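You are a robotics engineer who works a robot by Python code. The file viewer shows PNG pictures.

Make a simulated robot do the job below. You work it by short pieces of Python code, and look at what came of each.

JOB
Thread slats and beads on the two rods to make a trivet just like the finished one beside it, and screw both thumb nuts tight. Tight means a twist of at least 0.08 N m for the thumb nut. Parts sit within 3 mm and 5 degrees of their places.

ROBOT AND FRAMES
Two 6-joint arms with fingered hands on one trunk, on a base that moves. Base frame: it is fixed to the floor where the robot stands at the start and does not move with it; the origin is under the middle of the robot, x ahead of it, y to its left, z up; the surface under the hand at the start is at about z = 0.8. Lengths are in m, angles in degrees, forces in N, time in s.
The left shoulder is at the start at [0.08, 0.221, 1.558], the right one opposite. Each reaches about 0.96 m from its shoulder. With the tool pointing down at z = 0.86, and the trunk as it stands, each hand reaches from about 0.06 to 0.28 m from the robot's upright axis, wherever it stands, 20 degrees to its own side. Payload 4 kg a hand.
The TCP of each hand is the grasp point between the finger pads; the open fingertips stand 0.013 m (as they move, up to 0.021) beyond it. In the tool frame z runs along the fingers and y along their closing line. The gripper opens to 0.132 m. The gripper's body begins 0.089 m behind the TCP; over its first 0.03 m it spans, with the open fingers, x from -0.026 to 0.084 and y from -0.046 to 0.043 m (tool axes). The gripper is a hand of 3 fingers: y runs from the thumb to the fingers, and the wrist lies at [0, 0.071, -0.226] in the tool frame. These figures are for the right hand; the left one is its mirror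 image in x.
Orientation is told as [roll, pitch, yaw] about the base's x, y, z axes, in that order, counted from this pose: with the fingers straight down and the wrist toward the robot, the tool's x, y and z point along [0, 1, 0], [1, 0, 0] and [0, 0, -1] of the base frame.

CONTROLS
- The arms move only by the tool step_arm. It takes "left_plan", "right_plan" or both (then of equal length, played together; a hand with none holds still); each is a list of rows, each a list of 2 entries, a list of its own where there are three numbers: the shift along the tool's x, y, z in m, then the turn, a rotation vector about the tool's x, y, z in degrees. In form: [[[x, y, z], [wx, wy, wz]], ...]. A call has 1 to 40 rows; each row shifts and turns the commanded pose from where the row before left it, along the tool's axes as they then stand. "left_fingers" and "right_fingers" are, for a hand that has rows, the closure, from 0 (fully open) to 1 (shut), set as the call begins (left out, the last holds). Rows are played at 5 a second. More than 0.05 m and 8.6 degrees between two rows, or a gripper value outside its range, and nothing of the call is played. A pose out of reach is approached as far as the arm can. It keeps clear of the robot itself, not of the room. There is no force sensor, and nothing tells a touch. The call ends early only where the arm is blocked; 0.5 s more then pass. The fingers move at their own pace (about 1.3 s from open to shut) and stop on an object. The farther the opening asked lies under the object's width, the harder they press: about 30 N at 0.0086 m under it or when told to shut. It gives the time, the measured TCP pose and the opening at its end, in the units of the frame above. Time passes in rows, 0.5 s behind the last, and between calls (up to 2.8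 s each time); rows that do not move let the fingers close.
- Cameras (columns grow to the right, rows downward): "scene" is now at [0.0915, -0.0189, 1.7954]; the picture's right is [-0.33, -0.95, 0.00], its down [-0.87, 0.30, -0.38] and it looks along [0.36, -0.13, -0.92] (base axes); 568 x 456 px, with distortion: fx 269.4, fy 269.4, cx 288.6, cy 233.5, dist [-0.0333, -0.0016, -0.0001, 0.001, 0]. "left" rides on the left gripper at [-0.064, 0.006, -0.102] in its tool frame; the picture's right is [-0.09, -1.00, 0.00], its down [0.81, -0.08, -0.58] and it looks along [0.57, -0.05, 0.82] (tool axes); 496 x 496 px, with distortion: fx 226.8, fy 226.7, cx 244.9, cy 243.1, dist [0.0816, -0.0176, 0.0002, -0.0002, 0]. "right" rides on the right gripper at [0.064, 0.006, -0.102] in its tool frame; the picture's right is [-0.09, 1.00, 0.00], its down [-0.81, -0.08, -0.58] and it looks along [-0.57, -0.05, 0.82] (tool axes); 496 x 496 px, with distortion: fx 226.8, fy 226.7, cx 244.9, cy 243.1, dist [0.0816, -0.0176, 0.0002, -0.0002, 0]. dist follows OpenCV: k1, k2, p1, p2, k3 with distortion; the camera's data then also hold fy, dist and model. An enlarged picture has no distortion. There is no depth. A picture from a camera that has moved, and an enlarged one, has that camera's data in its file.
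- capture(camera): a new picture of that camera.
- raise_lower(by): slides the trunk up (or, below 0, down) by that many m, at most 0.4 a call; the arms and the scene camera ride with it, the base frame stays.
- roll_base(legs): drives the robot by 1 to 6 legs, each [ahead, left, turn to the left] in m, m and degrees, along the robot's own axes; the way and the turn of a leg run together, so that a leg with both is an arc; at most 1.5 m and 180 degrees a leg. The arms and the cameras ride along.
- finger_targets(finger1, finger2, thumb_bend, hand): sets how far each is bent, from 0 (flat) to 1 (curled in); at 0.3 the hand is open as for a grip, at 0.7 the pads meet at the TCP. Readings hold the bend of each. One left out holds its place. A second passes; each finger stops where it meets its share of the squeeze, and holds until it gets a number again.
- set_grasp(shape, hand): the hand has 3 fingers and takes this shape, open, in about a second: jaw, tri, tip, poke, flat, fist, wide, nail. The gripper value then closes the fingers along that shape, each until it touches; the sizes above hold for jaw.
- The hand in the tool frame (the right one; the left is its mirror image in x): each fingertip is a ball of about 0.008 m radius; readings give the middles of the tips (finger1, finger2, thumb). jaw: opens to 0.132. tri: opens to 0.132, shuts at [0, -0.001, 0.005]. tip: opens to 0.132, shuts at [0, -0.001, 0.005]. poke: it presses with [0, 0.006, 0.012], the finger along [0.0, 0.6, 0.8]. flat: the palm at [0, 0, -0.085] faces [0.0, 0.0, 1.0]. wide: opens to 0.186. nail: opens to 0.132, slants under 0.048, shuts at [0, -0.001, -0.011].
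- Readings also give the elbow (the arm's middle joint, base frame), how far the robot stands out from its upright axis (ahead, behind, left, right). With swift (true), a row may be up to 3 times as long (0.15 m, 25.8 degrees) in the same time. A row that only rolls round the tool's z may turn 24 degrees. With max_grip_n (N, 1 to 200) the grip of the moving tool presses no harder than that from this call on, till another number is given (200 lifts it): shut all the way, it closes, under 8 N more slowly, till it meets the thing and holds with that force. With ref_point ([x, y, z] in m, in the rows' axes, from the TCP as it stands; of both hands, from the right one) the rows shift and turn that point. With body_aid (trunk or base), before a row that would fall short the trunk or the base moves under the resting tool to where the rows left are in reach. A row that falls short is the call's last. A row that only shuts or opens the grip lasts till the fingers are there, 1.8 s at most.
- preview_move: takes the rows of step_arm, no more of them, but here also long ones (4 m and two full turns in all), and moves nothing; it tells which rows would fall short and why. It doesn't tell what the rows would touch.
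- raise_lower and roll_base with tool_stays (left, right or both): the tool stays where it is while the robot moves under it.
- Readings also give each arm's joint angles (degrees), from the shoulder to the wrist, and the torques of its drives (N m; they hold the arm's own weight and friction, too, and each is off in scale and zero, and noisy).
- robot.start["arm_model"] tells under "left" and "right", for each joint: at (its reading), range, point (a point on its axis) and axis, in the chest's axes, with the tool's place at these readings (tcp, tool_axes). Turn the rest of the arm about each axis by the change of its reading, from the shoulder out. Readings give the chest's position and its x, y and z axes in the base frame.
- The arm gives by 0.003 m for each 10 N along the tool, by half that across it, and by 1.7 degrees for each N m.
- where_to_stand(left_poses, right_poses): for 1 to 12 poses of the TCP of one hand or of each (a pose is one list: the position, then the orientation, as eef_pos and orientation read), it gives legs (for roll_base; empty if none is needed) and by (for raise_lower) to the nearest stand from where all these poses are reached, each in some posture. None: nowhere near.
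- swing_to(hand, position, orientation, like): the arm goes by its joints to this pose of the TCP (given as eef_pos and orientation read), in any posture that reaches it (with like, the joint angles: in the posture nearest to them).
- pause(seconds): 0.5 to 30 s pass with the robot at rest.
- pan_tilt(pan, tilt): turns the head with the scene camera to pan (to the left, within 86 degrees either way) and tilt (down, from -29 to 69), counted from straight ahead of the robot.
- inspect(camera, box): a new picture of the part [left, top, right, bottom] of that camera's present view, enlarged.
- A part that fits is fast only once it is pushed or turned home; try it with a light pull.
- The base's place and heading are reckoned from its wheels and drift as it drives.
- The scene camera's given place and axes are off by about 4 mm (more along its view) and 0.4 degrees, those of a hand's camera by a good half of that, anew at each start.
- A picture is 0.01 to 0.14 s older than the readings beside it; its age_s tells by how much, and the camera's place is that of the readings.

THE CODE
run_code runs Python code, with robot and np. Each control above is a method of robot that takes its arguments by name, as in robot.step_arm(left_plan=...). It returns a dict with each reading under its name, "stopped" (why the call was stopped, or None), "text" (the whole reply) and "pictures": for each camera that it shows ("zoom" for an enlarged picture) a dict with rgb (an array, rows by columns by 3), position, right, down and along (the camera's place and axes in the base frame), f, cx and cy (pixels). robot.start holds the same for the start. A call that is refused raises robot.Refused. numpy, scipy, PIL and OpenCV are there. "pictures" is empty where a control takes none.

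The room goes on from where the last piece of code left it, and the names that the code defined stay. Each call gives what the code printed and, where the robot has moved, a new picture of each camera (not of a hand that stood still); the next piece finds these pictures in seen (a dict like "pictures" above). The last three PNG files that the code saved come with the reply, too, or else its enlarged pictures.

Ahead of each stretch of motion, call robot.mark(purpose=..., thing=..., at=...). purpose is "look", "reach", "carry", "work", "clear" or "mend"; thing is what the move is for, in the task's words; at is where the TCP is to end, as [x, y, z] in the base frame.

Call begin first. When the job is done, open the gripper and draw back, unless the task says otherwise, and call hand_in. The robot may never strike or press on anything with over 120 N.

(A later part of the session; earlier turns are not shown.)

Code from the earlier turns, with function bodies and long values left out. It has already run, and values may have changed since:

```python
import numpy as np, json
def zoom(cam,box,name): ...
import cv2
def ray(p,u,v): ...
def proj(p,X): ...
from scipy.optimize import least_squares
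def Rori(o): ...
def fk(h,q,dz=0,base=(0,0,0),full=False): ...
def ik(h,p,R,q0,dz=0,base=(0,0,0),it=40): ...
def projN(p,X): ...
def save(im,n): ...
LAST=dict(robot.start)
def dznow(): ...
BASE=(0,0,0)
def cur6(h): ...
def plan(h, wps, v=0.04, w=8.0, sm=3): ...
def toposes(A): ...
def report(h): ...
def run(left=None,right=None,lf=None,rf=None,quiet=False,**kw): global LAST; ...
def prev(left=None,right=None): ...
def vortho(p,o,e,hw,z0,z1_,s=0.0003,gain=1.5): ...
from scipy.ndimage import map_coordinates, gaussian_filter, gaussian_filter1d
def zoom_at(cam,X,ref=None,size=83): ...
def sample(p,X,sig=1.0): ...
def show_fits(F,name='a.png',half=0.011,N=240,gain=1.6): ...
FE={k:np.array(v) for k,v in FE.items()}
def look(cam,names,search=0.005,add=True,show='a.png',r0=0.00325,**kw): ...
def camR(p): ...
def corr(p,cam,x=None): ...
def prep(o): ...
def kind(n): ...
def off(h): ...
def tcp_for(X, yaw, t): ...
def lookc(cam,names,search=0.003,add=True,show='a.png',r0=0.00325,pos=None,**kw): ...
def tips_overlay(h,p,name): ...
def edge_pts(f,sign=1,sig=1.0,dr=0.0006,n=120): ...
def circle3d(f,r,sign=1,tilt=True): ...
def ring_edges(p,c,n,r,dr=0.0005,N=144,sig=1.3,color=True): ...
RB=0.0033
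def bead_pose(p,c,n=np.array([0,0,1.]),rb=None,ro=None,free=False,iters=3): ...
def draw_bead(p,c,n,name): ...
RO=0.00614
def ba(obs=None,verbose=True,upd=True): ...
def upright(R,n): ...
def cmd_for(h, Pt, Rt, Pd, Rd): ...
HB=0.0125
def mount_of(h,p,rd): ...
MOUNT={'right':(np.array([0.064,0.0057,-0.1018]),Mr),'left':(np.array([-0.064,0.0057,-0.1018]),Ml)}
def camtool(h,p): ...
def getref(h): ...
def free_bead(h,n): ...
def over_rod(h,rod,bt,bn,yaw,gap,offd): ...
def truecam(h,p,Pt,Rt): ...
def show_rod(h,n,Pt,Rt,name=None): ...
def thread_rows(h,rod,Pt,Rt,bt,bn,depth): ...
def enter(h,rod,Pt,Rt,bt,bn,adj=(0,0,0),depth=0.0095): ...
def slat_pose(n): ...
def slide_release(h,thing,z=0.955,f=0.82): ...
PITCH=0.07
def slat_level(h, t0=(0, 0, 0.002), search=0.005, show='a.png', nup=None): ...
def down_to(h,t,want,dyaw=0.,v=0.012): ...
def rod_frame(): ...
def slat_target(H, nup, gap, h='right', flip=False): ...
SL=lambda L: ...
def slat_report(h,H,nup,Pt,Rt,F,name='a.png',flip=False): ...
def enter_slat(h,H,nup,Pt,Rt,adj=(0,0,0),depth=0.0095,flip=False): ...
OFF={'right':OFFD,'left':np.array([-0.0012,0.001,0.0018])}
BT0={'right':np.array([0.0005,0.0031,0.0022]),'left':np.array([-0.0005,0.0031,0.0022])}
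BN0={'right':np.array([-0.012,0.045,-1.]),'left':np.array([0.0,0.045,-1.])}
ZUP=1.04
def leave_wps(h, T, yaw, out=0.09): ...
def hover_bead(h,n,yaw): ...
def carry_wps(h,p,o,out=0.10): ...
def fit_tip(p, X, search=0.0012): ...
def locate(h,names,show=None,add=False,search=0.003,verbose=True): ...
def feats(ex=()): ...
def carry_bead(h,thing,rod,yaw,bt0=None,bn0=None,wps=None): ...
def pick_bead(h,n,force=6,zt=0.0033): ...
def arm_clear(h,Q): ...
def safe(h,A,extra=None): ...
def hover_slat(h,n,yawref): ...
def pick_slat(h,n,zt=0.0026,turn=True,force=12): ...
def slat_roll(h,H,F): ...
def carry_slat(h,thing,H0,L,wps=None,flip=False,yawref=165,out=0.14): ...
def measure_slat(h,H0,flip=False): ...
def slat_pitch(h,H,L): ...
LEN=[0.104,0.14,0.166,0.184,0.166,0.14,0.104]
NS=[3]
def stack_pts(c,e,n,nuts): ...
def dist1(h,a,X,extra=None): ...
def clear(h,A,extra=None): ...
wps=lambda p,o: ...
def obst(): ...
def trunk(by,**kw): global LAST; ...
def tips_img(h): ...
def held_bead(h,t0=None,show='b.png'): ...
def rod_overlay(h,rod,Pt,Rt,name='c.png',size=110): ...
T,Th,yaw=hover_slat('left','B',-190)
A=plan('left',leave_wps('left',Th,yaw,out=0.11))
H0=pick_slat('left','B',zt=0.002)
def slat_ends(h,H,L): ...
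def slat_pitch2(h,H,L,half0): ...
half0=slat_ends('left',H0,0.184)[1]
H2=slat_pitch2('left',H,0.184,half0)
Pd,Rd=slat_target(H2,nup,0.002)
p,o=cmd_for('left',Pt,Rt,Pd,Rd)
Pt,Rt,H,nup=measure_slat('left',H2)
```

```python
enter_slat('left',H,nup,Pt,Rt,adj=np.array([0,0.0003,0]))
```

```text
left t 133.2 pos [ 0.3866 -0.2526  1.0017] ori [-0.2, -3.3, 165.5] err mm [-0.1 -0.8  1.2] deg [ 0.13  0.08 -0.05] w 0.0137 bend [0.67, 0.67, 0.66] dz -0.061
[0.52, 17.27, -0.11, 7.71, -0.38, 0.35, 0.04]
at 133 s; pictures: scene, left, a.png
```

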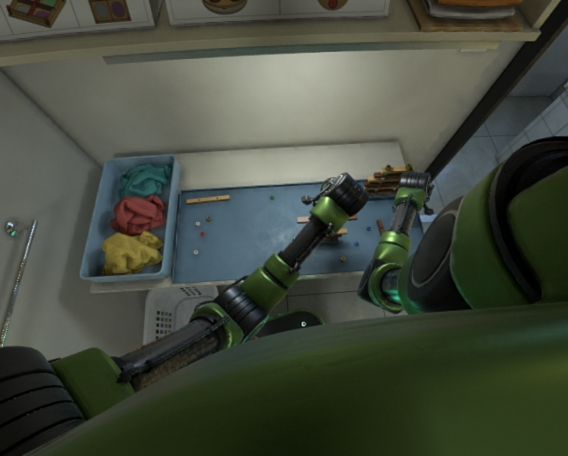

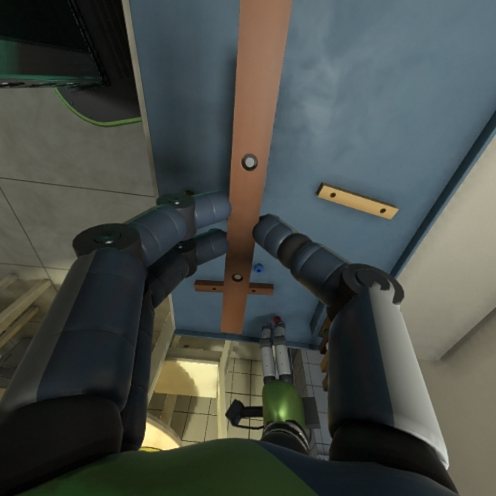

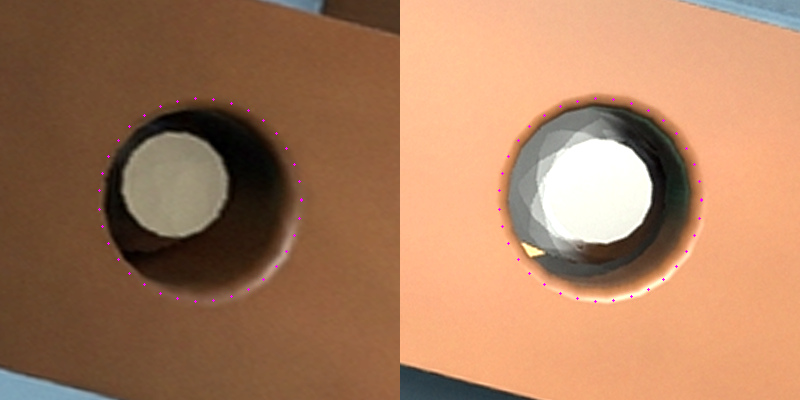

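```python
slide_release('left','long dark slat',z=0.931,f=0.82);NS[0]=4
z1=zoom('left',[140,20,360,300],'c.png')
T,Th=hover_bead('left','r2',-165)
robot.mark(purpose='reach',thing='red bead',at=T.tolist())
A=plan('left',leave_wps('left',Th,-165,out=0.14));safe('left',A)
r=run(left=A,lf=0.83)
robot.mark(purpose='reach',thing='red bead',at=FE['r4'].tolist())
bt,bn=pick_bead('right','r4',zt=0.0022)
BT0['right']=np.array([0.0003,0.0033,0.0022]);BN0['right']=np.array([-0.008,0.045,-1.])
c=cur6('right')
wps=lambda p,o:[(c[:3]+[0,0,0.022],None,0.012),(c[:3]+[-0.015,0.02,0.09],[0,0,105]),([0.37,-0.41,ZUP-0.005],[o[0],o[1],135]),(p+[0,0,0.024],o,0.035),(p,o,0.01)]
Pt,Rt,bt,bn=carry_bead('right','red bead','rod2',150,wps=wps)
```

```text
left t 135.9 pos [ 0.387  -0.2518  0.9337] ori [-0.2, -3.3, 165.5] err mm [ 0.3 -0.   2.7] deg [ 0.13  0.08 -0.05] w 0.0247 bend [0.64, 0.63, 0.63] dz -0.061
left n 19 maxerr 0.0000 qmin [ -61.    3.   75.  -27.  -87. -147.] qmax [ -12.   23.  106.  -21.  -52. -131.] end [ -12.    5.   81.  -22.  -52. -145.]
 clearance rod1 [6, 6, 6, 5, 9, 20, 26, 56, 90, 121, 148, 178, 210, 230, 245, 262, 276, 283, 284, 284]
 clearance rod2 [8, 8, 8, 11, 25, 54, 88, 123, 159, 188, 217, 248, 274, 289, 308, 328, 344, 352, 353, 353]
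 clearance stack [6, 13, 36, 71, 100, 111, 111, 110, 111, 117, 129, 149, 170, 194, 223, 252, 264, 259, 256, 254]
left t 140.3 pos [0.5485 0.156  0.8458] ori [-0.1, 0.1, -165.1] err mm [-1.7  1.   3. ] deg [ 0.12 -0.07 -0.1 ] w 0.021 bend [0.63, 0.63, 0.64] dz -0.061
r4 in tool mm [-0.01  2.99 23.7 ] q 0.93
r4 in tool mm [0.12 1.62 2.58] q 0.96
right t 142.9 pos [ 0.3884 -0.5788  0.8233] ori [0.0, -0.1, 100.1] err mm [-2.2  1.   2.1] deg [0.1  0.02 0.1 ] w 0.0062 bend [0.68, 0.68, 0.68] dz -0.061
[0.22, 10.05, -0.23, 7.87, -0.11, 0.32, -0.08] [0.18, 9.59, -0.44, 8.27, -0.25, 0.14, -0.03] [[0.0123, 0.0114, 0.005], [-0.0121, 0.0118, 0.005], [-0.0005, -0.0102, 0.0035]]
bead top in tool mm [0.46 3.57 2.23] lean(tool x,y) deg [-0.3  3.5] sd z 0.03 q 0.91
right n 17 maxerr 0.0000 qmin [   9.  -17.   77.  -28.  -85. -167.] qmax [  44.    7.  136.   -9.  -52. -133.] end [   9.  -17.  133.  -13.  -81. -161.]
 clearance rod2 [159, 159, 159, 157, 154, 153, 153, 129, 103, 85, 70, 44, 26, 21, 15, 7, 2, 0]
 clearance model [17, 17, 19, 26, 37, 47, 54, 59, 64, 71, 91, 114, 135, 159, 175, 176, 173, 173]
 forearm clearance {'rod1': 175, 'rod2': 116, 'model': 53, 'stack': 133, 'basket': 575}
right t 147.1 pos [ 0.3797 -0.2877  1.019 ] ori [-0.4, -2.6, 149.8] err mm [-1.7  0.3  2.8] deg [-0.04  0.05 -0.21] w 0.0063 bend [0.68, 0.68, 0.68] dz -0.060
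  rod1 seen minus map mm [-0.04 -0.02] r 1.969 res 0.02 n 71
true-cmd mm [-1.15  0.88  2.18] deg [ 0.01  0.05 -0.26] W [-0.4  0.1 -0.2] cost 0.6 used ['g3', 'w3', 'w4', 'r2', 'A1', 'E1', 'E2', 'b1', 'rod1'] bad ['A2']
bead top in tool mm [0.29 3.42 2.26] lean(tool x,y) deg [-0.9  2.5] sd z 0.03 q 0.83
bottom minus rod mm [0.18 0.41 4.83] lean [0.3 0.3]
at 147 s; pictures: scene, right, left, c.png, a.png, b.png
```

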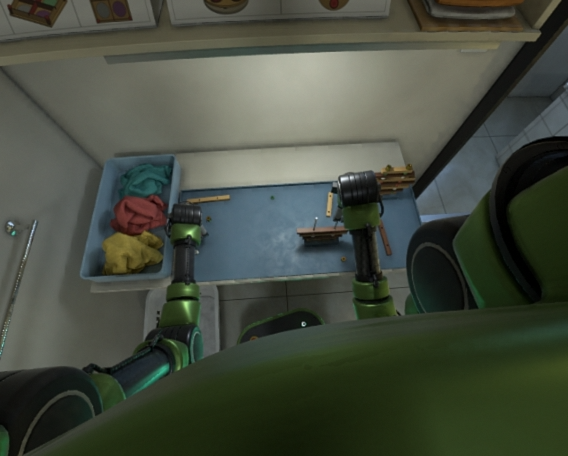

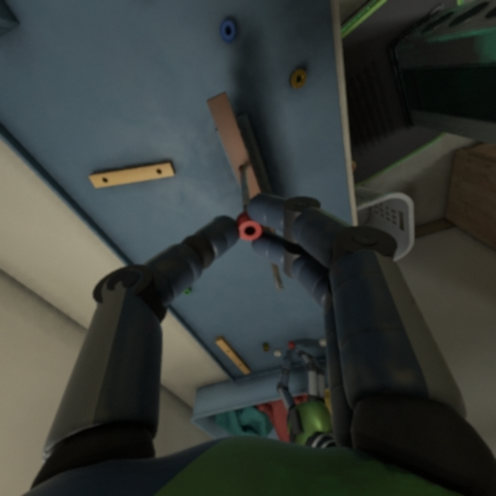

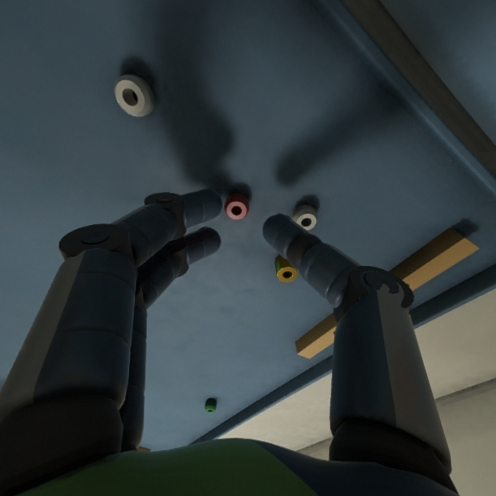

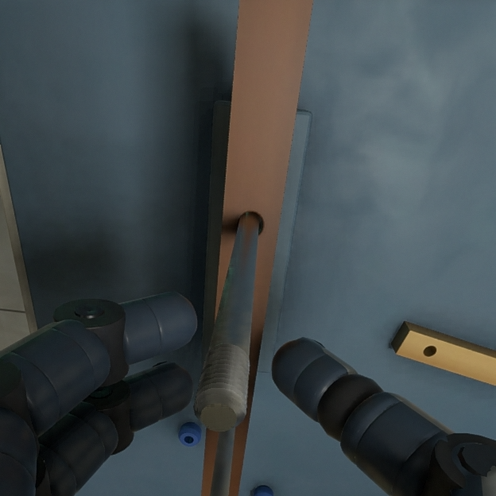

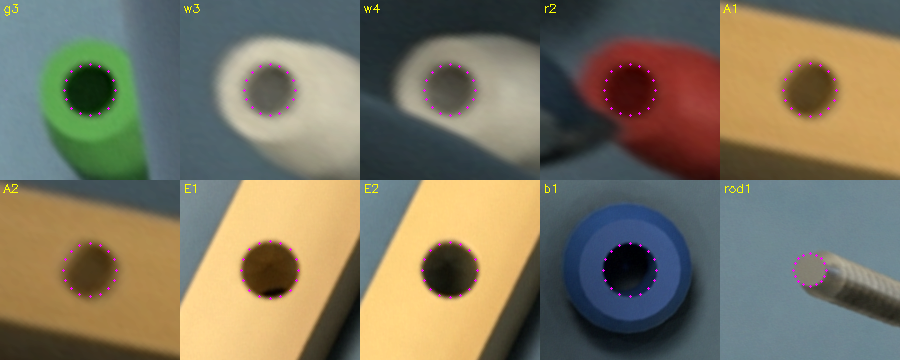

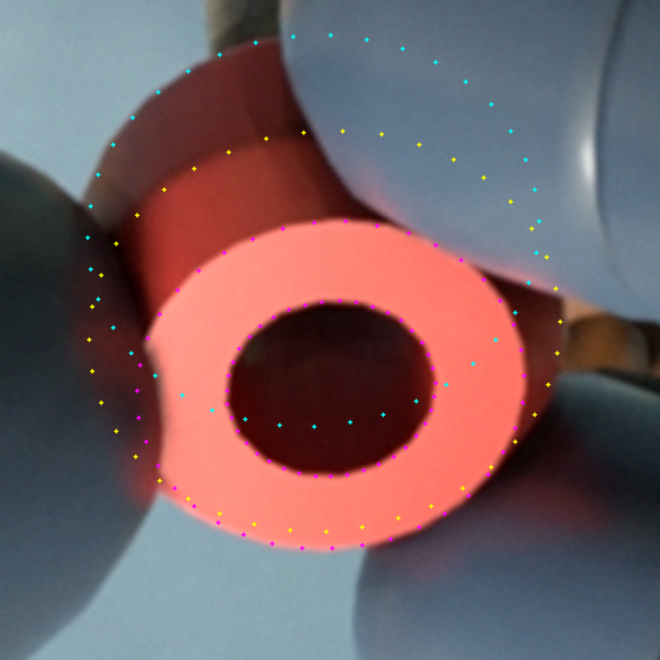

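```python
enter('right','rod2',Pt,Rt,bt,bn)
def stack_img(name='c.png',gain=1.6):
    c,_=rod_frame();e=(FE['rod2']-FE['rod1'])/0.07;e[2]=0;n=np.array([e[1],-e[0],0])
    p=corr(zoom_at('scene',np.r_[c[:2],0.915],getref('scene')),'scene')
    im=vortho(p,c+0.008*n,e,0.11,0.81,1.02,gain=gain)
    for i in range(7):
        y=int((1.02-0.8355-0.025*i)/0.0003)
        for s in(-1,1):x=int((0.11+s*LEN[i]/2)/0.0003);cv2.drawMarker(im,(x,y),(255,0,255),cv2.MARKER_CROSS,10,1)
    save(im,name)
stack_img()
```

```text
right t 148.9 pos [ 0.3785 -0.2869  1.0044] ori [-0.8, -2.7, 149.7] err mm [-2.6  1.6  2.5] deg [ 0.05  0.28 -0.33] w 0.0066 bend [0.69, 0.69, 0.68] dz -0.060
[0.54, 3.94, -0.11, 7.85, 0.05, 0.21, -0.05]
at 149 s; pictures: scene, right, b.png, c.png
```

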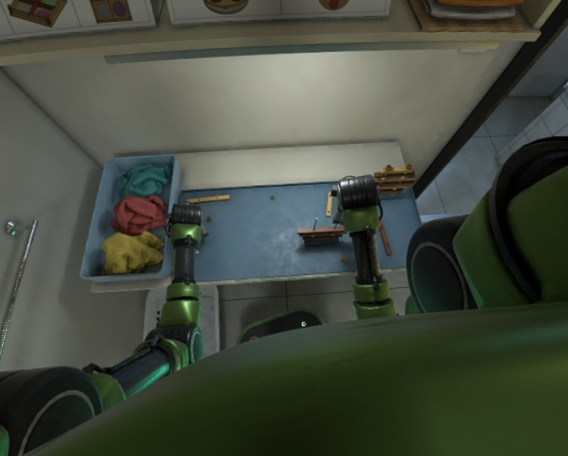

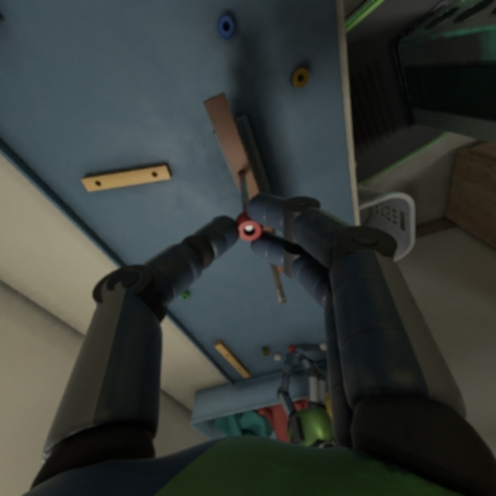

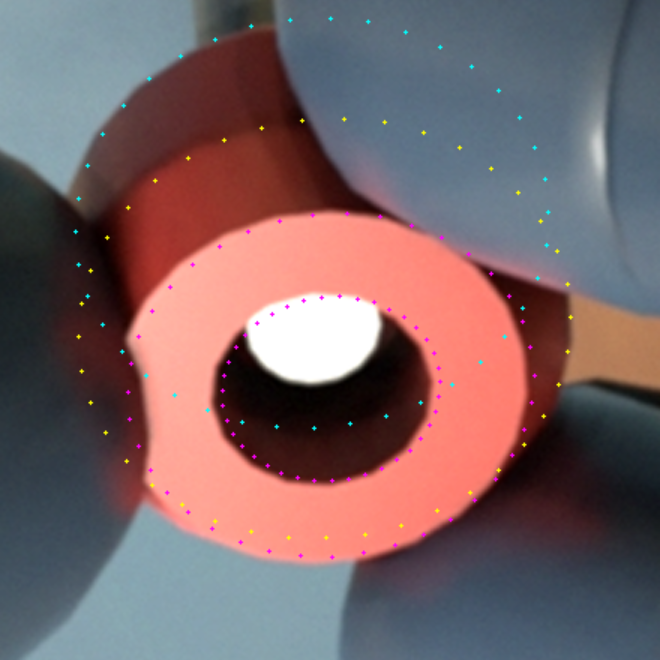

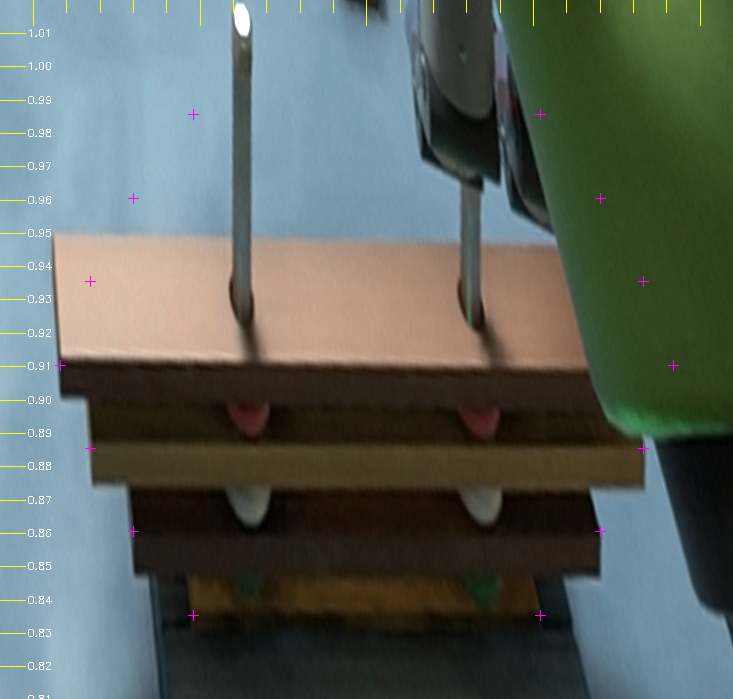

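```python
def chain(h,q):
    p,R,pts,_=fk(h,q,dznow(),BASE,True);S=[]
    for a,b,r in((pts[1],pts[2],0.07),(pts[2],pts[4],0.06),(pts[4],p-0.1*R[:,2],0.05),(p-0.1*R[:,2],p-0.03*R[:,2],0.05)):
        S+=[np.r_[a+t*(b-a),r] for t in np.linspace(0,1,10)]
    S.append(np.r_[p+R@MOUNT[h][0],0.025])
    return np.array(S)
def gap(ql,qr):
    a,b=chain('left',ql),chain('right',qr);return (np.linalg.norm(a[:,None,:3]-b[None,:,:3],axis=2)-a[:,None,3]-b[None,:,3]).min()
LQ={}
for nm,p,y in(('rod1',[0.396,-0.218,0.95],-185),('mid',[0.386,-0.252,0.935],-195),('rod2',[0.379,-0.286,0.96],-195),('rod2hi',[0.379,-0.286,1.04],-195)):
    LQ[nm]=ik('left',np.array(p),Rori([0,0,y]),[-60,20,88,-28,-82,-135],dznow())[0]
for p,y in(([0.32,-0.477,0.845],80),([0.32,-0.53,0.85],80),([0.32,-0.56,0.85],80),([0.388,-0.577,0.845],100)):
    q,e=ik('right',np.array(p),Rori([0,0,y]),[40,5,80,-30,-60,-110],dznow());print(p,q.round(),round(e,4),{k:round(gap(v,q)*1000) for k,v in LQ.items()})
```

```text
[0.32, -0.477, 0.845] [  36.  -10.   98.  -37.  -72. -109.] 0.0 {'rod1': 56, 'mid': 30, 'rod2': 9, 'rod2hi': 15}
[0.32, -0.53, 0.85] [  43.   -5.   94.  -35.  -68. -116.] 0.0 {'rod1': 71, 'mid': 47, 'rod2': 34, 'rod2hi': 49}
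[0.32, -0.56, 0.85] [  47.   -2.   90.  -34.  -66. -119.] 0.0 {'rod1': 79, 'mid': 55, 'rod2': 41, 'rod2hi': 53}
[0.388, -0.577, 0.845] [  44.    5.   81.  -27.  -56. -135.] 0.0 {'rod1': 69, 'mid': 45, 'rod2': 29, 'rod2hi': 43}
at 149 s; pictures: none, as the robot has not moved
```

```python
slide_release('right','red bead',z=0.945,f=0.8)
z1=zoom('right',[170,100,330,260],'c.png')
robot.mark(purpose='reach',thing='dark slat',at=[0.32,-0.545,0.86])
c=cur6('right');PK=np.array([0.322,-0.545,0.86])
A=plan('right',[([c[0],c[1],ZUP],None),([0.355,-0.41,ZUP-0.01],122),(PK+[0.003,0.012,0.06],88),(PK,80,0.025)]);safe('right',A)
r=run(right=A)
robot.mark(purpose='reach',thing='red bead',at=FE['r2'].tolist())
bt,bn=pick_bead('left','r2',zt=0.0019)
OFF['left']=np.array([-0.0007,-0.0008,0.0024]);BT0['left']=np.array([-0.0005,0.003,0.0012]);BN0['left']=np.array([0.015,0.035,-1.])
Pt,Rt,bt,bn=carry_bead('left','red bead','rod1',-185,wps=lambda p,o:carry_wps('left',p,o,out=0.14))
```

```text
right t 151.6 pos [ 0.3793 -0.2874  0.948 ] ori [-1.0, -2.3, 149.8] err mm [-1.8  1.1  3. ] deg [ 0.02 -0.16 -0.23] w 0.0262 bend [0.62, 0.62, 0.62] dz -0.060
right n 15 maxerr 0.0000 qmin [   9.  -20.   94.  -34.  -84. -161.] qmax [  45.   -3.  136.  -12.  -69. -118.] end [  45.   -3.   94.  -34.  -69. -118.]
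 clearance rod2 [-3, -3, -3, -3, 14, 25, 44, 66, 80, 101, 129, 147, 144, 140, 138, 138]
 clearance stack [20, 27, 49, 82, 105, 110, 106, 101, 98, 99, 100, 111, 125, 135, 140, 143]
right t 155.3 pos [ 0.3203 -0.5427  0.862 ] ori [-0.1, 0.0, 79.9] err mm [-1.7  2.3  2. ] deg [-0.02 -0.1  -0.1 ] w 0.0261 bend [0.62, 0.62, 0.62] dz -0.061
r2 in tool mm [ 0.36  3.5  25.42] q 1.00
r2 in tool mm [-1.74  2.24  2.09] q 1.00
left t 157.5 pos [0.5476 0.1536 0.8241] ori [-0.1, -0.1, -165.1] err mm [-1.9 -0.6  4.8] deg [ 0.07  0.12 -0.1 ] w 0.0003 bend [0.7, 0.64, 0.7] dz -0.060
[0.62, 10.57, -0.28, 5.85, -0.1, 0.3, 0.09] [0.96, 11.38, -0.08, 7.03, -0.05, 0.89, 0.2] [[-0.0115, 0.0083, 0.0057], [0.0129, 0.0167, 0.007], [0.0001, -0.0086, 0.0046]]
bead top in tool mm [2.53 6.15 2.28] lean(tool x,y) deg [4.2 6.1] sd z 0.01 q 1.00
left n 19 maxerr 0.0000 qmin [ -59.    3.   77.  -30.  -89. -145.] qmax [ -12.   21.  108.  -21.  -48. -130.] end [ -59.   20.   90.  -30.  -86. -130.]
 clearance rod1 [282, 282, 281, 276, 266, 252, 238, 228, 198, 169, 143, 117, 85, 55, 30, 20, 14, 6, 0, -2]
 clearance basket [30, 32, 38, 55, 69, 98, 136, 177, 217, 258, 298, 335, 363, 390, 418, 445, 464, 465, 463, 462]
left t 162.0 pos [ 0.3988 -0.2183  1.0169] ori [0.7, -2.0, 174.9] err mm [0.7 0.1 2.2] deg [ 0.16 -0.02 -0.09] w 0.0028 bend [0.71, 0.67, 0.72] dz -0.060
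  rod2 seen minus map mm [-0.05 -0.29] r 1.981 res 0.03 n 72
true-cmd mm [-0.29  0.01  2.76] deg [ 0.21  0.02 -0.05] W [ 0.6  0.9 -0.7] cost 1.6 used ['g3', 'E1', 'E2', 'F1', 'F2', 'b2', 'rod2'] bad ['b1']
bead top in tool mm [2.68 5.55 4.5 ] lean(tool x,y) deg [-14.8  13.9] sd z 2.41 q 0.30
bottom minus rod mm [-0.21 -5.76  2.45] lean [-10.6  16.5]
at 162 s; pictures: scene, right, left, c.png, a.png, b.png
```

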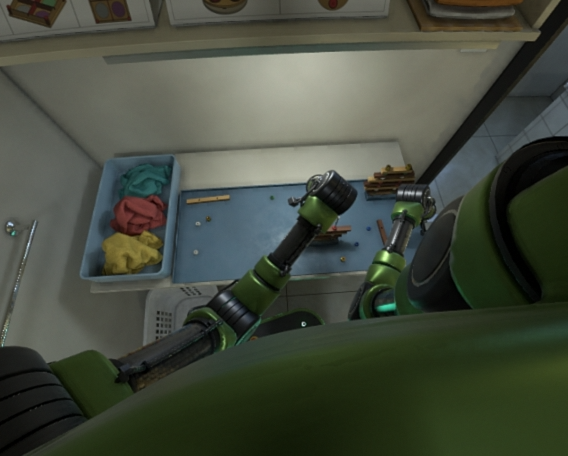

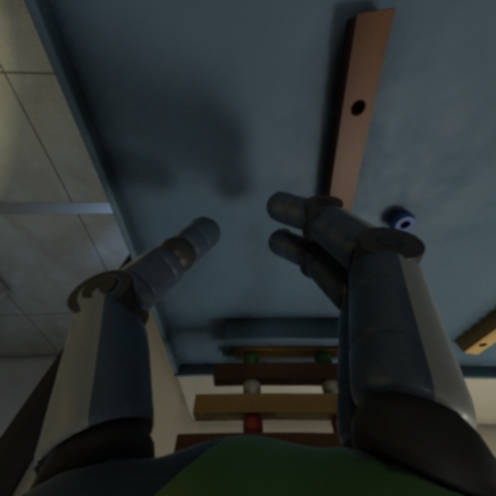

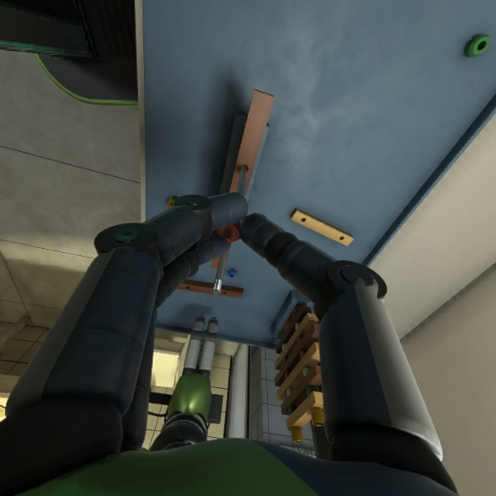

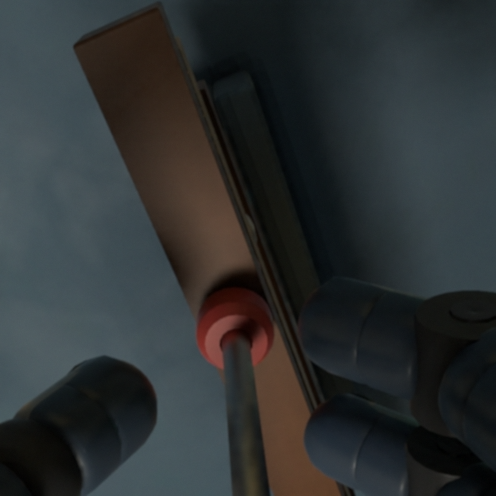

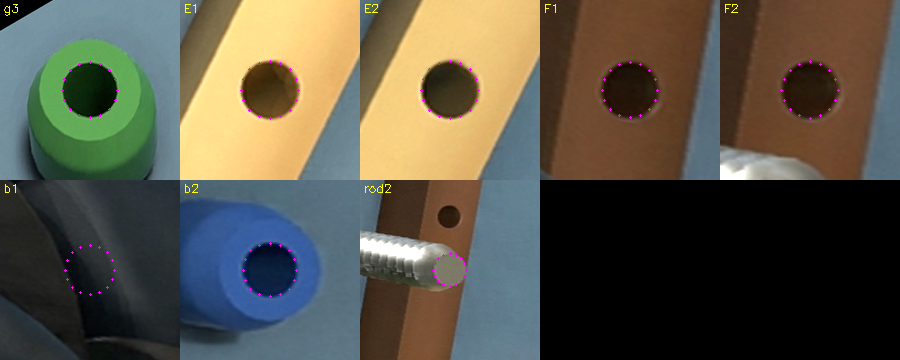

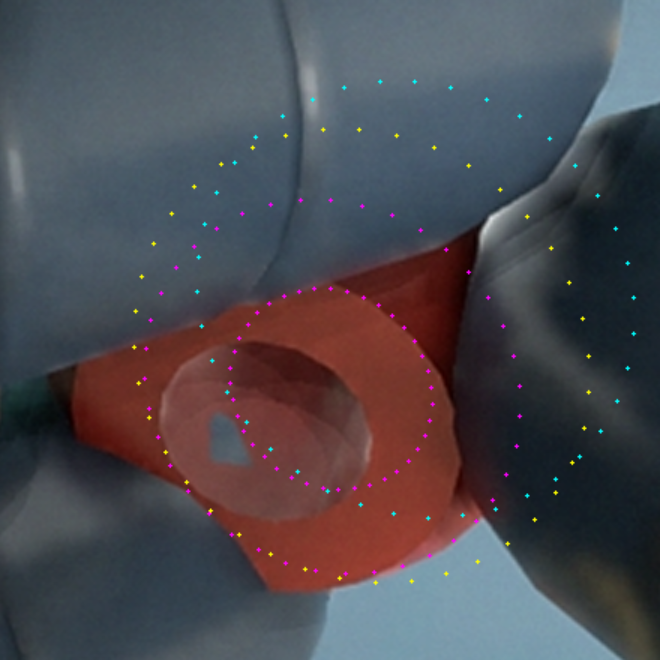

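```python
print(LAST['left_fingertips'])
ref=getref('left');P,R=camtool('left',ref)
p=corr(zoom('left',[190,185,273,268],'a.png'),'left')
save(cv2.resize(np.clip(p['rgb']*1.8,0,255).astype('u1'),None,fx=2,fy=2,interpolation=cv2.INTER_CUBIC),'a.png')
```

```text
[[-0.0122, 0.0057, 0.0038], [0.0125, 0.0129, 0.0047], [-0.0006, -0.0068, 0.0031]]
at 162 s; pictures: a.png
```

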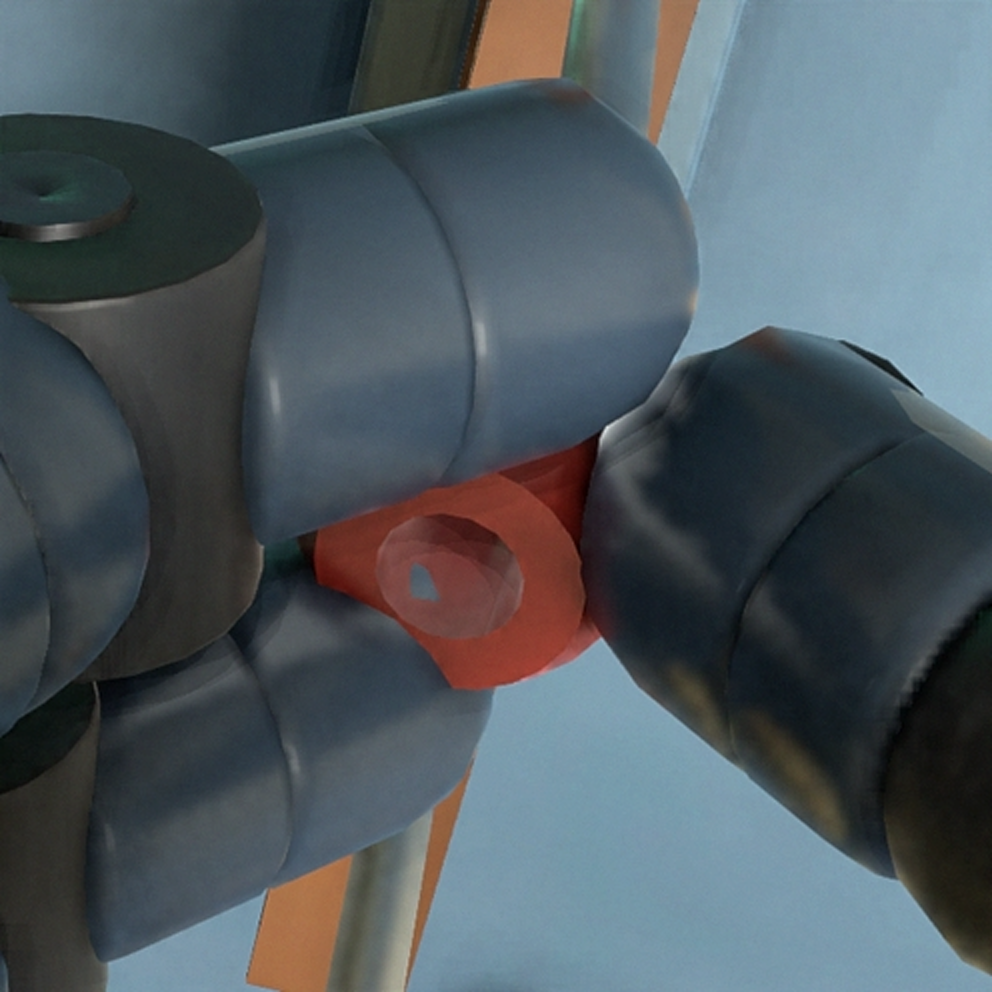

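```python
pts_h=np.array([(378,566),(386,540),(410,519),(440,514),(475,521),(505,545),(522,580),(517,607),(495,630),(462,638),(425,627),(395,603)])/2
pts_o=np.array([(500,474),(535,497),(562,528),(578,565),(583,598),(575,635),(545,668),(505,685),(465,688),(316,560),(320,532)])/2
def fit_pts(p,sets,c0,n0):
    o=p['position'];D=[np.array([ray(p,u,v)[1] for u,v in s]) for s,_ in sets]
    def res(x):
        c=c0+x[:3];n=n0+np.r_[x[3:],0];n/=np.linalg.norm(n)
        return np.concatenate([(np.linalg.norm(o+d*(((c-o)@n)/(d@n))[:,None]-c,axis=1)-r)*1000 for d,(_,r) in zip(D,sets)])
    s=least_squares(res,np.zeros(5),loss='soft_l1',f_scale=0.1,x_scale=[1e-3]*3+[.02]*2);n=n0+np.r_[s.x[3:],0]
    return c0+s.x[:3],n/np.linalg.norm(n),np.abs(s.fun).mean()
c,n,e=fit_pts(p,[(pts_h,RB),(pts_o,RO)],P+R@np.array([0.002,0.007,0.003]),R@np.array([0,0.25,-0.97]))
print(R.T@(c-P)*1000,np.degrees(R.T@n),e)
c,n,ro,q=bead_pose(p,c,n,iters=4);bt,bn=R.T@(c-P),R.T@n;print(bt*1000,np.degrees(bn),q)
draw_bead(p,c,n,'b.png')
```

```text
[2.2028 7.4638 1.1892] [  2.1482  11.6248 -56.063 ] 0.0348679249205461
[ 1.3492  7.5141 -0.1871] [  2.4096   8.565  -56.6007] 0.6472727272727272
at 162 s; pictures: b.png
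```

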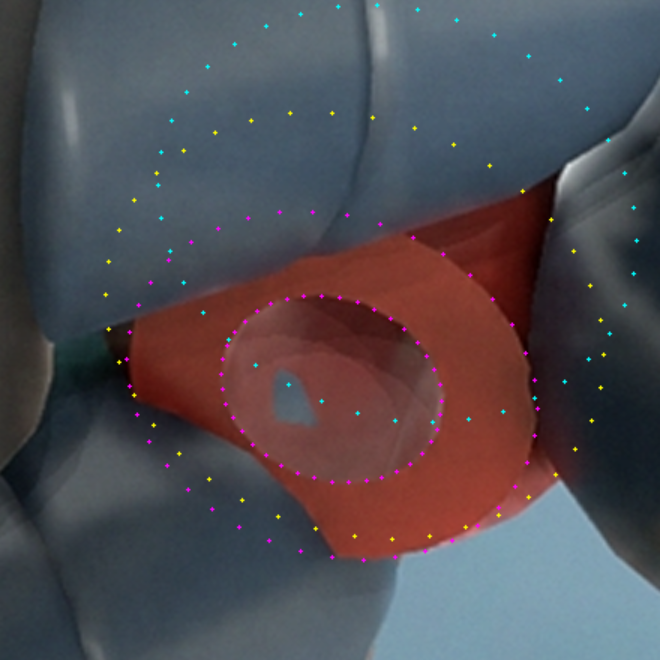

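```python
def bead_pose_arcs(p,c,n,arcs,iters=4):
    o=p['position']
    for it in range(iters):
        u0=proj(p,c);E=[]
        for r,d,sec in arcs:
            X=ring_edges(p,c-d*n,n,r,dr=0.0003,N=240);u,v=projN(p,X);a=np.degrees(np.arctan2(v-u0[1],u-u0[0]))
            ok=np.zeros(len(X),bool)
            for lo,hi in sec:ok|=((a-lo)%360)<=(hi-lo)
            E.append(X[ok])
        def res(x):
            m=n+np.array([x[3],x[4],0]);m/=np.linalg.norm(m);out=[]
            for X,(r,d,_) in zip(E,arcs):
                cc=c+x[:3]-d*m;D=X-o;Y=o+D*(((cc-o)@m)/(D@m))[:,None];out.append((np.linalg.norm(Y-cc,axis=1)-r)/0.00003)
            return np.concatenate(out)
        s=least_squares(res,np.zeros(5),loss='cauchy',f_scale=1.5,x_scale=[1e-3]*3+[.02]*2)
        c=c+s.x[:3];n=n+np.array([s.x[3],s.x[4],0]);n/=np.linalg.norm(n)
    return c,n,float(np.mean(np.abs(s.fun)<2)),[len(x) for x in E]
c0,n0,e=fit_pts(p,[(pts_h,RB),(pts_o,RO)],P+R@np.array([0.002,0.007,0.003]),R@np.array([0,0.25,-0.97]))
out=[]
for k in range(4):
    pp=corr(zoom_at('left',c0,ref,83+k),'left')
    c,n,q,N=bead_pose_arcs(pp,c0,n0,[(RB,0,[(0,360)]),(RO,0,[(-55,-5),(28,83),(182,196)])])
    print((R.T@(c-P)*1000).round(2),np.degrees(R.T@n)[:2].round(1),round(q,2),N,'bottom',(R.T@(c-HB*n-P)*1000).round(2));out.append(np.r_[R.T@(c-P),R.T@n])
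draw_bead(pp,c,n,'b.png')
m=np.mean(out,0);bt,bn=m[:3],m[3:]/np.linalg.norm(m[3:])
```

```text
[ 0.79  7.48 -1.06] [3.1 8.7] 0.83 [240, 81] bottom [ 0.12  5.59 11.28]
[ 1.03  7.49 -0.68] [2.9 8.5] 0.86 [240, 82] bottom [ 0.39  5.64 11.66]
[ 0.88  7.48 -0.93] [3.1 8.7] 0.83 [240, 81] bottom [ 0.21  5.57 11.41]
[ 0.75  7.48 -1.13] [3.2 8.7] 0.81 [240, 81] bottom [ 0.04  5.59 11.21]
at 162 s; pictures: b.png
```

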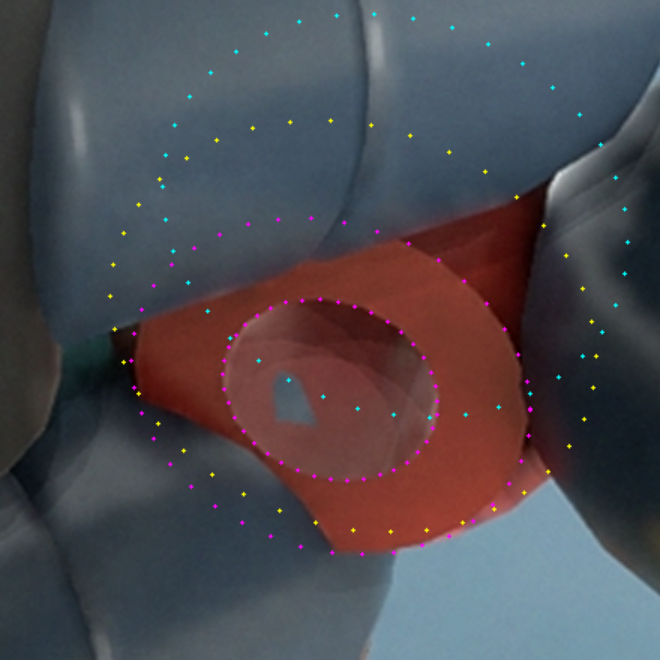

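```python
bt=np.array([0.0017,0.0075,0.0004]);bn=np.array([0.047,0.165,-1.]);bn/=np.linalg.norm(bn)
Pt,Rt=locate('left',feats(['rod1']))
Rd=upright(Rt,bn);Pd=FE['rod1']+[0,0,0.0025]-Rd@(bt-HB*bn)
pp_,o=cmd_for('left',Pt,Rt,Pd,Rd)
A=plan('left',[(pp_+[0,0,0.0025],o,0.004),(pp_,o,0.002)],w=3.5,sm=2);safe('left',A);print(A)
robot.mark(purpose='carry',thing='red bead',at=[pp_[0],pp_[1],0.99])
r=run(left=A);print(LAST['left_fingertips'])
Pt,Rt=locate('left',feats(['rod1']))
ref=getref('left');P,R=camtool('left',ref);out=[]
for k in range(3):
    pp=corr(zoom_at('left',P+R@bt,ref,83+k),'left')
    c,n,q,N=bead_pose_arcs(pp,P+R@bt,R@bn,[(RB,0,[(0,360)]),(RO,0,[(-55,-5),(28,83),(182,196)])],iters=6)
    print((R.T@(c-P)*1000).round(2),np.degrees(R.T@n)[:2].round(1),round(q,2),N,'bottom',(R.T@(c-HB*n-P)*1000).round(2));out.append(np.r_[R.T@(c-P),R.T@n])
draw_bead(pp,c,n,'b.png')
print('old pose bottom minus rod',(Pt+Rt@(bt-HB*bn)-FE['rod1'])*1000)
rod_overlay('left','rod1',Pt,Rt)
```

```text
rod2 seen minus map mm [-0.05 -0.29] r 1.977 res 0.04 n 71
true-cmd mm [-0.29  0.01  2.76] deg [ 0.21  0.02 -0.05] W [ 0.7  0.9 -0.7] cost 1.6 used ['g3', 'E1', 'E2', 'F1', 'F2', 'b2', 'rod2'] bad ['b1']
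left n 5 maxerr 0.0000 qmin [ -59.   21.   87.  -28.  -87. -132.] qmax [ -56.   22.   89.  -22.  -86. -130.] end [ -56.   22.   87.  -22.  -87. -132.]
 clearance rod1 [-2, -2, -2, -3, -3, -3]
[[   0.399    -0.2182    1.0143    1.2596   -3.4456 -185.0546]
 [   0.4006   -0.2178    1.0136    2.06     -6.3282 -185.1337]
 [   0.4021   -0.2175    1.0127    2.7651   -8.8677 -185.2035]
 [   0.4023   -0.2174    1.0112    2.8908   -9.3207 -185.2159]
 [   0.4023   -0.2174    1.0103    2.8908   -9.3207 -185.2159]]
left t 163.1 pos [ 0.4034 -0.2172  1.0142] ori [2.6, -9.3, 174.9] err mm [1.1 0.2 3.9] deg [ 0.28 -0.05  0.07] w 0.0028 bend [0.71, 0.67, 0.72] dz -0.060
[[-0.0122, 0.0057, 0.0038], [0.0125, 0.0129, 0.0047], [-0.0006, -0.0068, 0.0031]]
  rod2 seen minus map mm [-0.04 -0.17] r 1.966 res 0.02 n 72
true-cmd mm [-0.19 -0.91  3.98] deg [ 0.27 -0.09 -0.04] W [ 1.1  1.7 -0.2] cost 3.9 used ['E1', 'E2', 'F1', 'F2', 'b2', 'rod2'] bad ['b1']
[ 1.23  7.52 -0.36] [2.6 8.3] 0.82 [240, 82] bottom [ 0.66  5.7  11.99]
[ 1.11  7.53 -0.53] [2.8 8.4] 0.75 [240, 82] bottom [ 0.5   5.7  11.82]
[ 0.78  7.49 -1.06] [3.2 8.5] 0.79 [239, 82] bottom [ 0.08  5.64 11.28]
old pose bottom minus rod [ 0.1308 -0.9119  3.7031]
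at 163 s; pictures: scene, left, b.png, c.png
```

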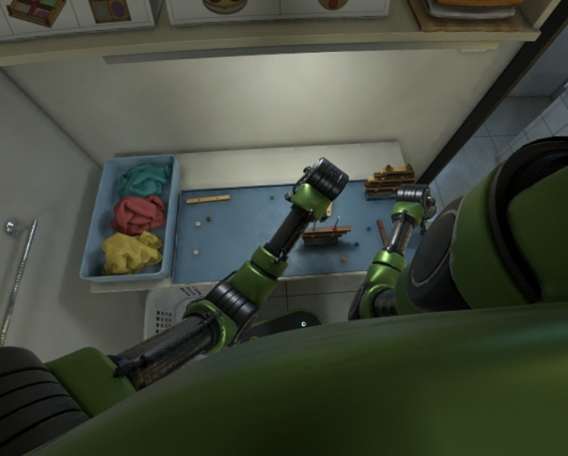

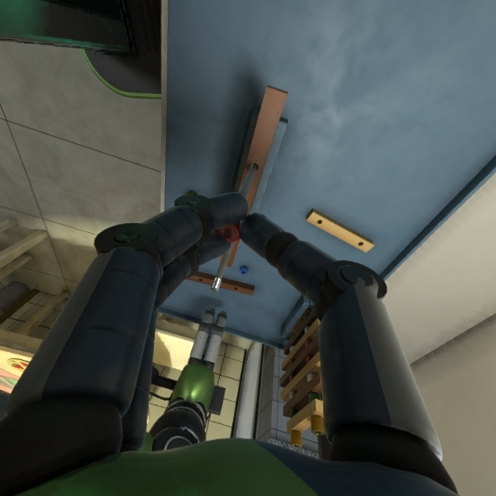

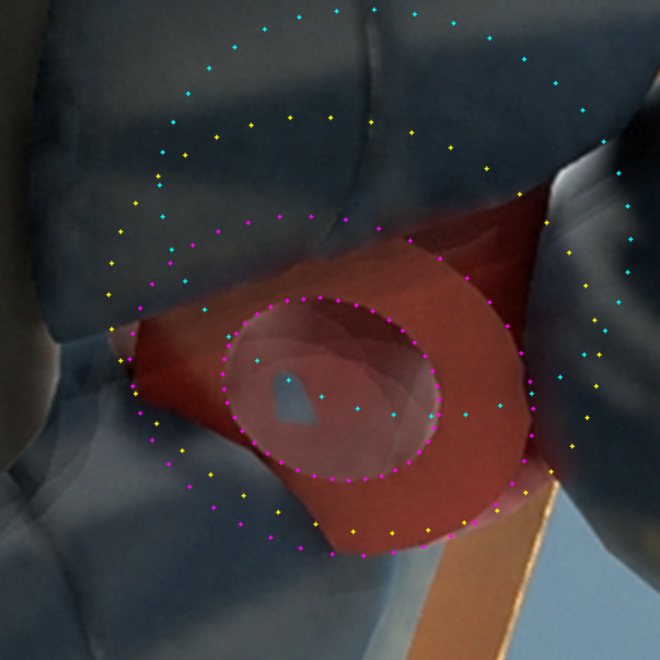

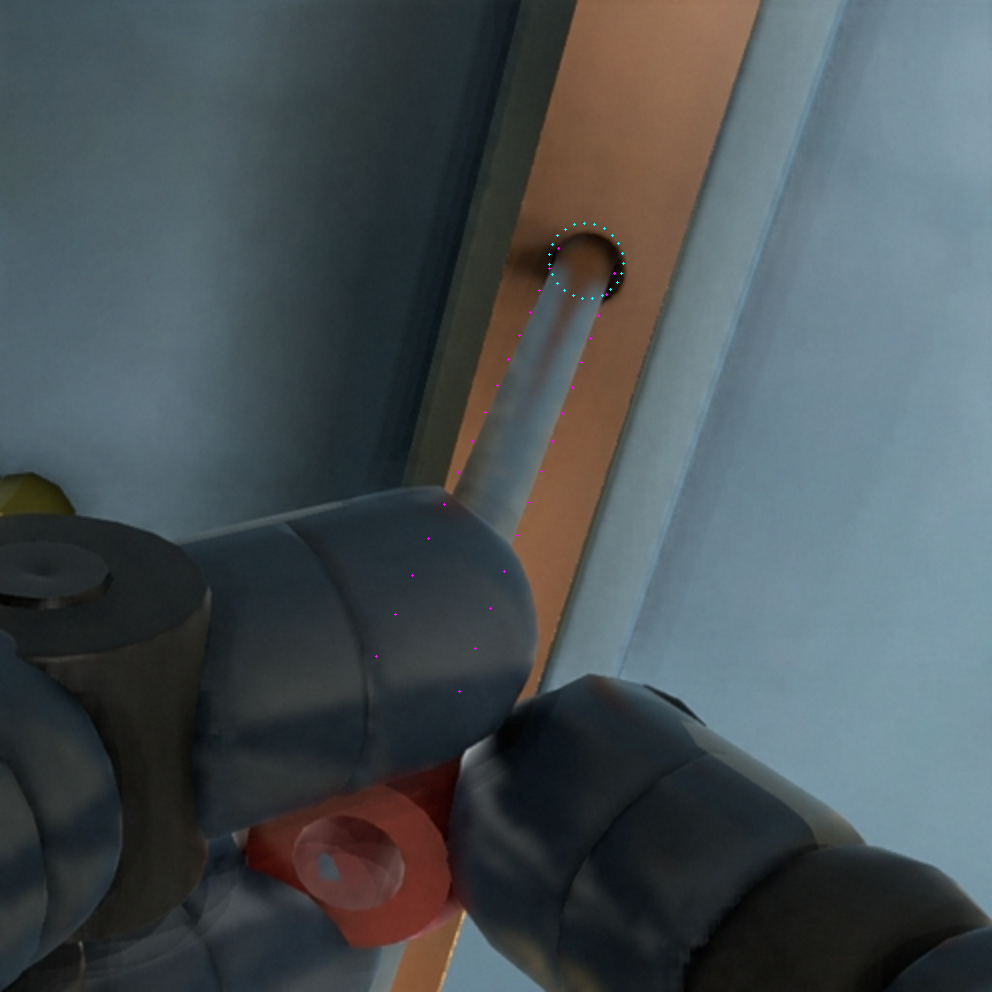

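```python
c=cur6('left')
A=plan('left',[(c[:3]+[-0.0001,0.0007,-0.0018],None,0.002),(c[:3]+[-0.0001,0.0007,-0.0082],None,0.003)],sm=2)
r=run(left=A);print(LAST['left_joint torques'],LAST['left_fingertips'])
Pt,Rt=locate('left',feats(['rod1']))
print('bottom minus rod',(Pt+Rt@(bt-HB*bn)-FE['rod1'])*1000)
m=np.mean(out,0);ref=getref('left');P,R=camtool('left',ref);pp=corr(zoom_at('left',P+R@bt,ref,85),'left');draw_bead(pp,P+R@m[:3],R@m[3:],'b.png')
```

```text
left t 164.6 pos [ 0.4009 -0.2168  1.0055] ori [2.6, -9.3, 174.9] err mm [-1.3 -0.1  3.4] deg [ 0.28 -0.05  0.07] w 0.0028 bend [0.71, 0.67, 0.72] dz -0.060
[0.65, 16.88, 0.61, 8.4, -0.15, 0.19, 0.01] [[-0.0122, 0.0057, 0.0038], [0.0125, 0.0129, 0.0047], [-0.0006, -0.0068, 0.0031]]
  rod2 seen minus map mm [-1.35 -0.18] r 1.982 res 0.03 n 72
true-cmd mm [ 0.02 -1.15  2.17] deg [ 0.27  0.18 -0.14] W [ 2.1 -0.5  0.3] cost 6.1 used ['E1', 'E2', 'F1', 'F2', 'b2', 'rod2'] bad ['b1']
bottom minus rod [ 0.1783 -0.4312 -6.2716]
at 165 s; pictures: scene, left, b.png
```

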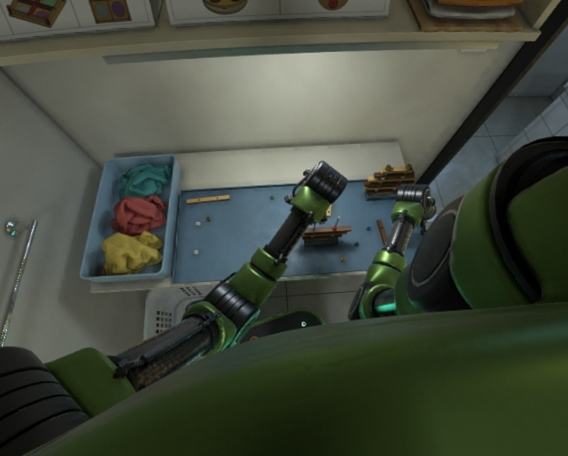

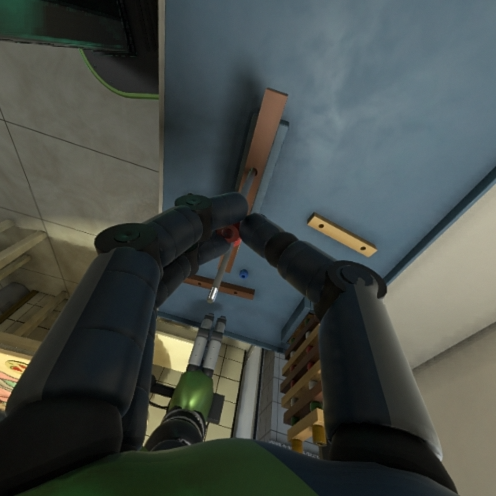

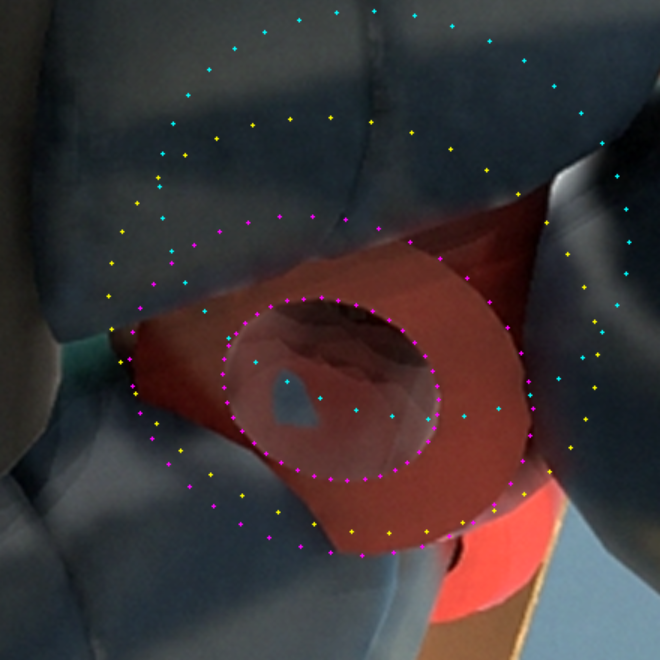

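```python
c=cur6('left')
r=run(left=plan('left',[(c[:3]+[0,0.0002,-0.013],None,0.005)],sm=2));print(LAST['left_joint torques'],LAST['left_fingertips'])
z1=zoom('left',[190,185,273,268],'b.png')
```

```text
left t 165.8 pos [ 0.4014 -0.2164  0.9923] ori [2.6, -9.3, 174.9] err mm [-0.8  0.1  3.2] deg [ 0.28 -0.05  0.07] w 0.0028 bend [0.71, 0.67, 0.72] dz -0.060
[-0.14, 16.09, 0.32, 7.59, -0.2, 0.27, 0.11] [[-0.0122, 0.0057, 0.0038], [0.0125, 0.0129, 0.0047], [-0.0006, -0.0068, 0.0031]]
at 166 s; pictures: scene, left, b.png
```

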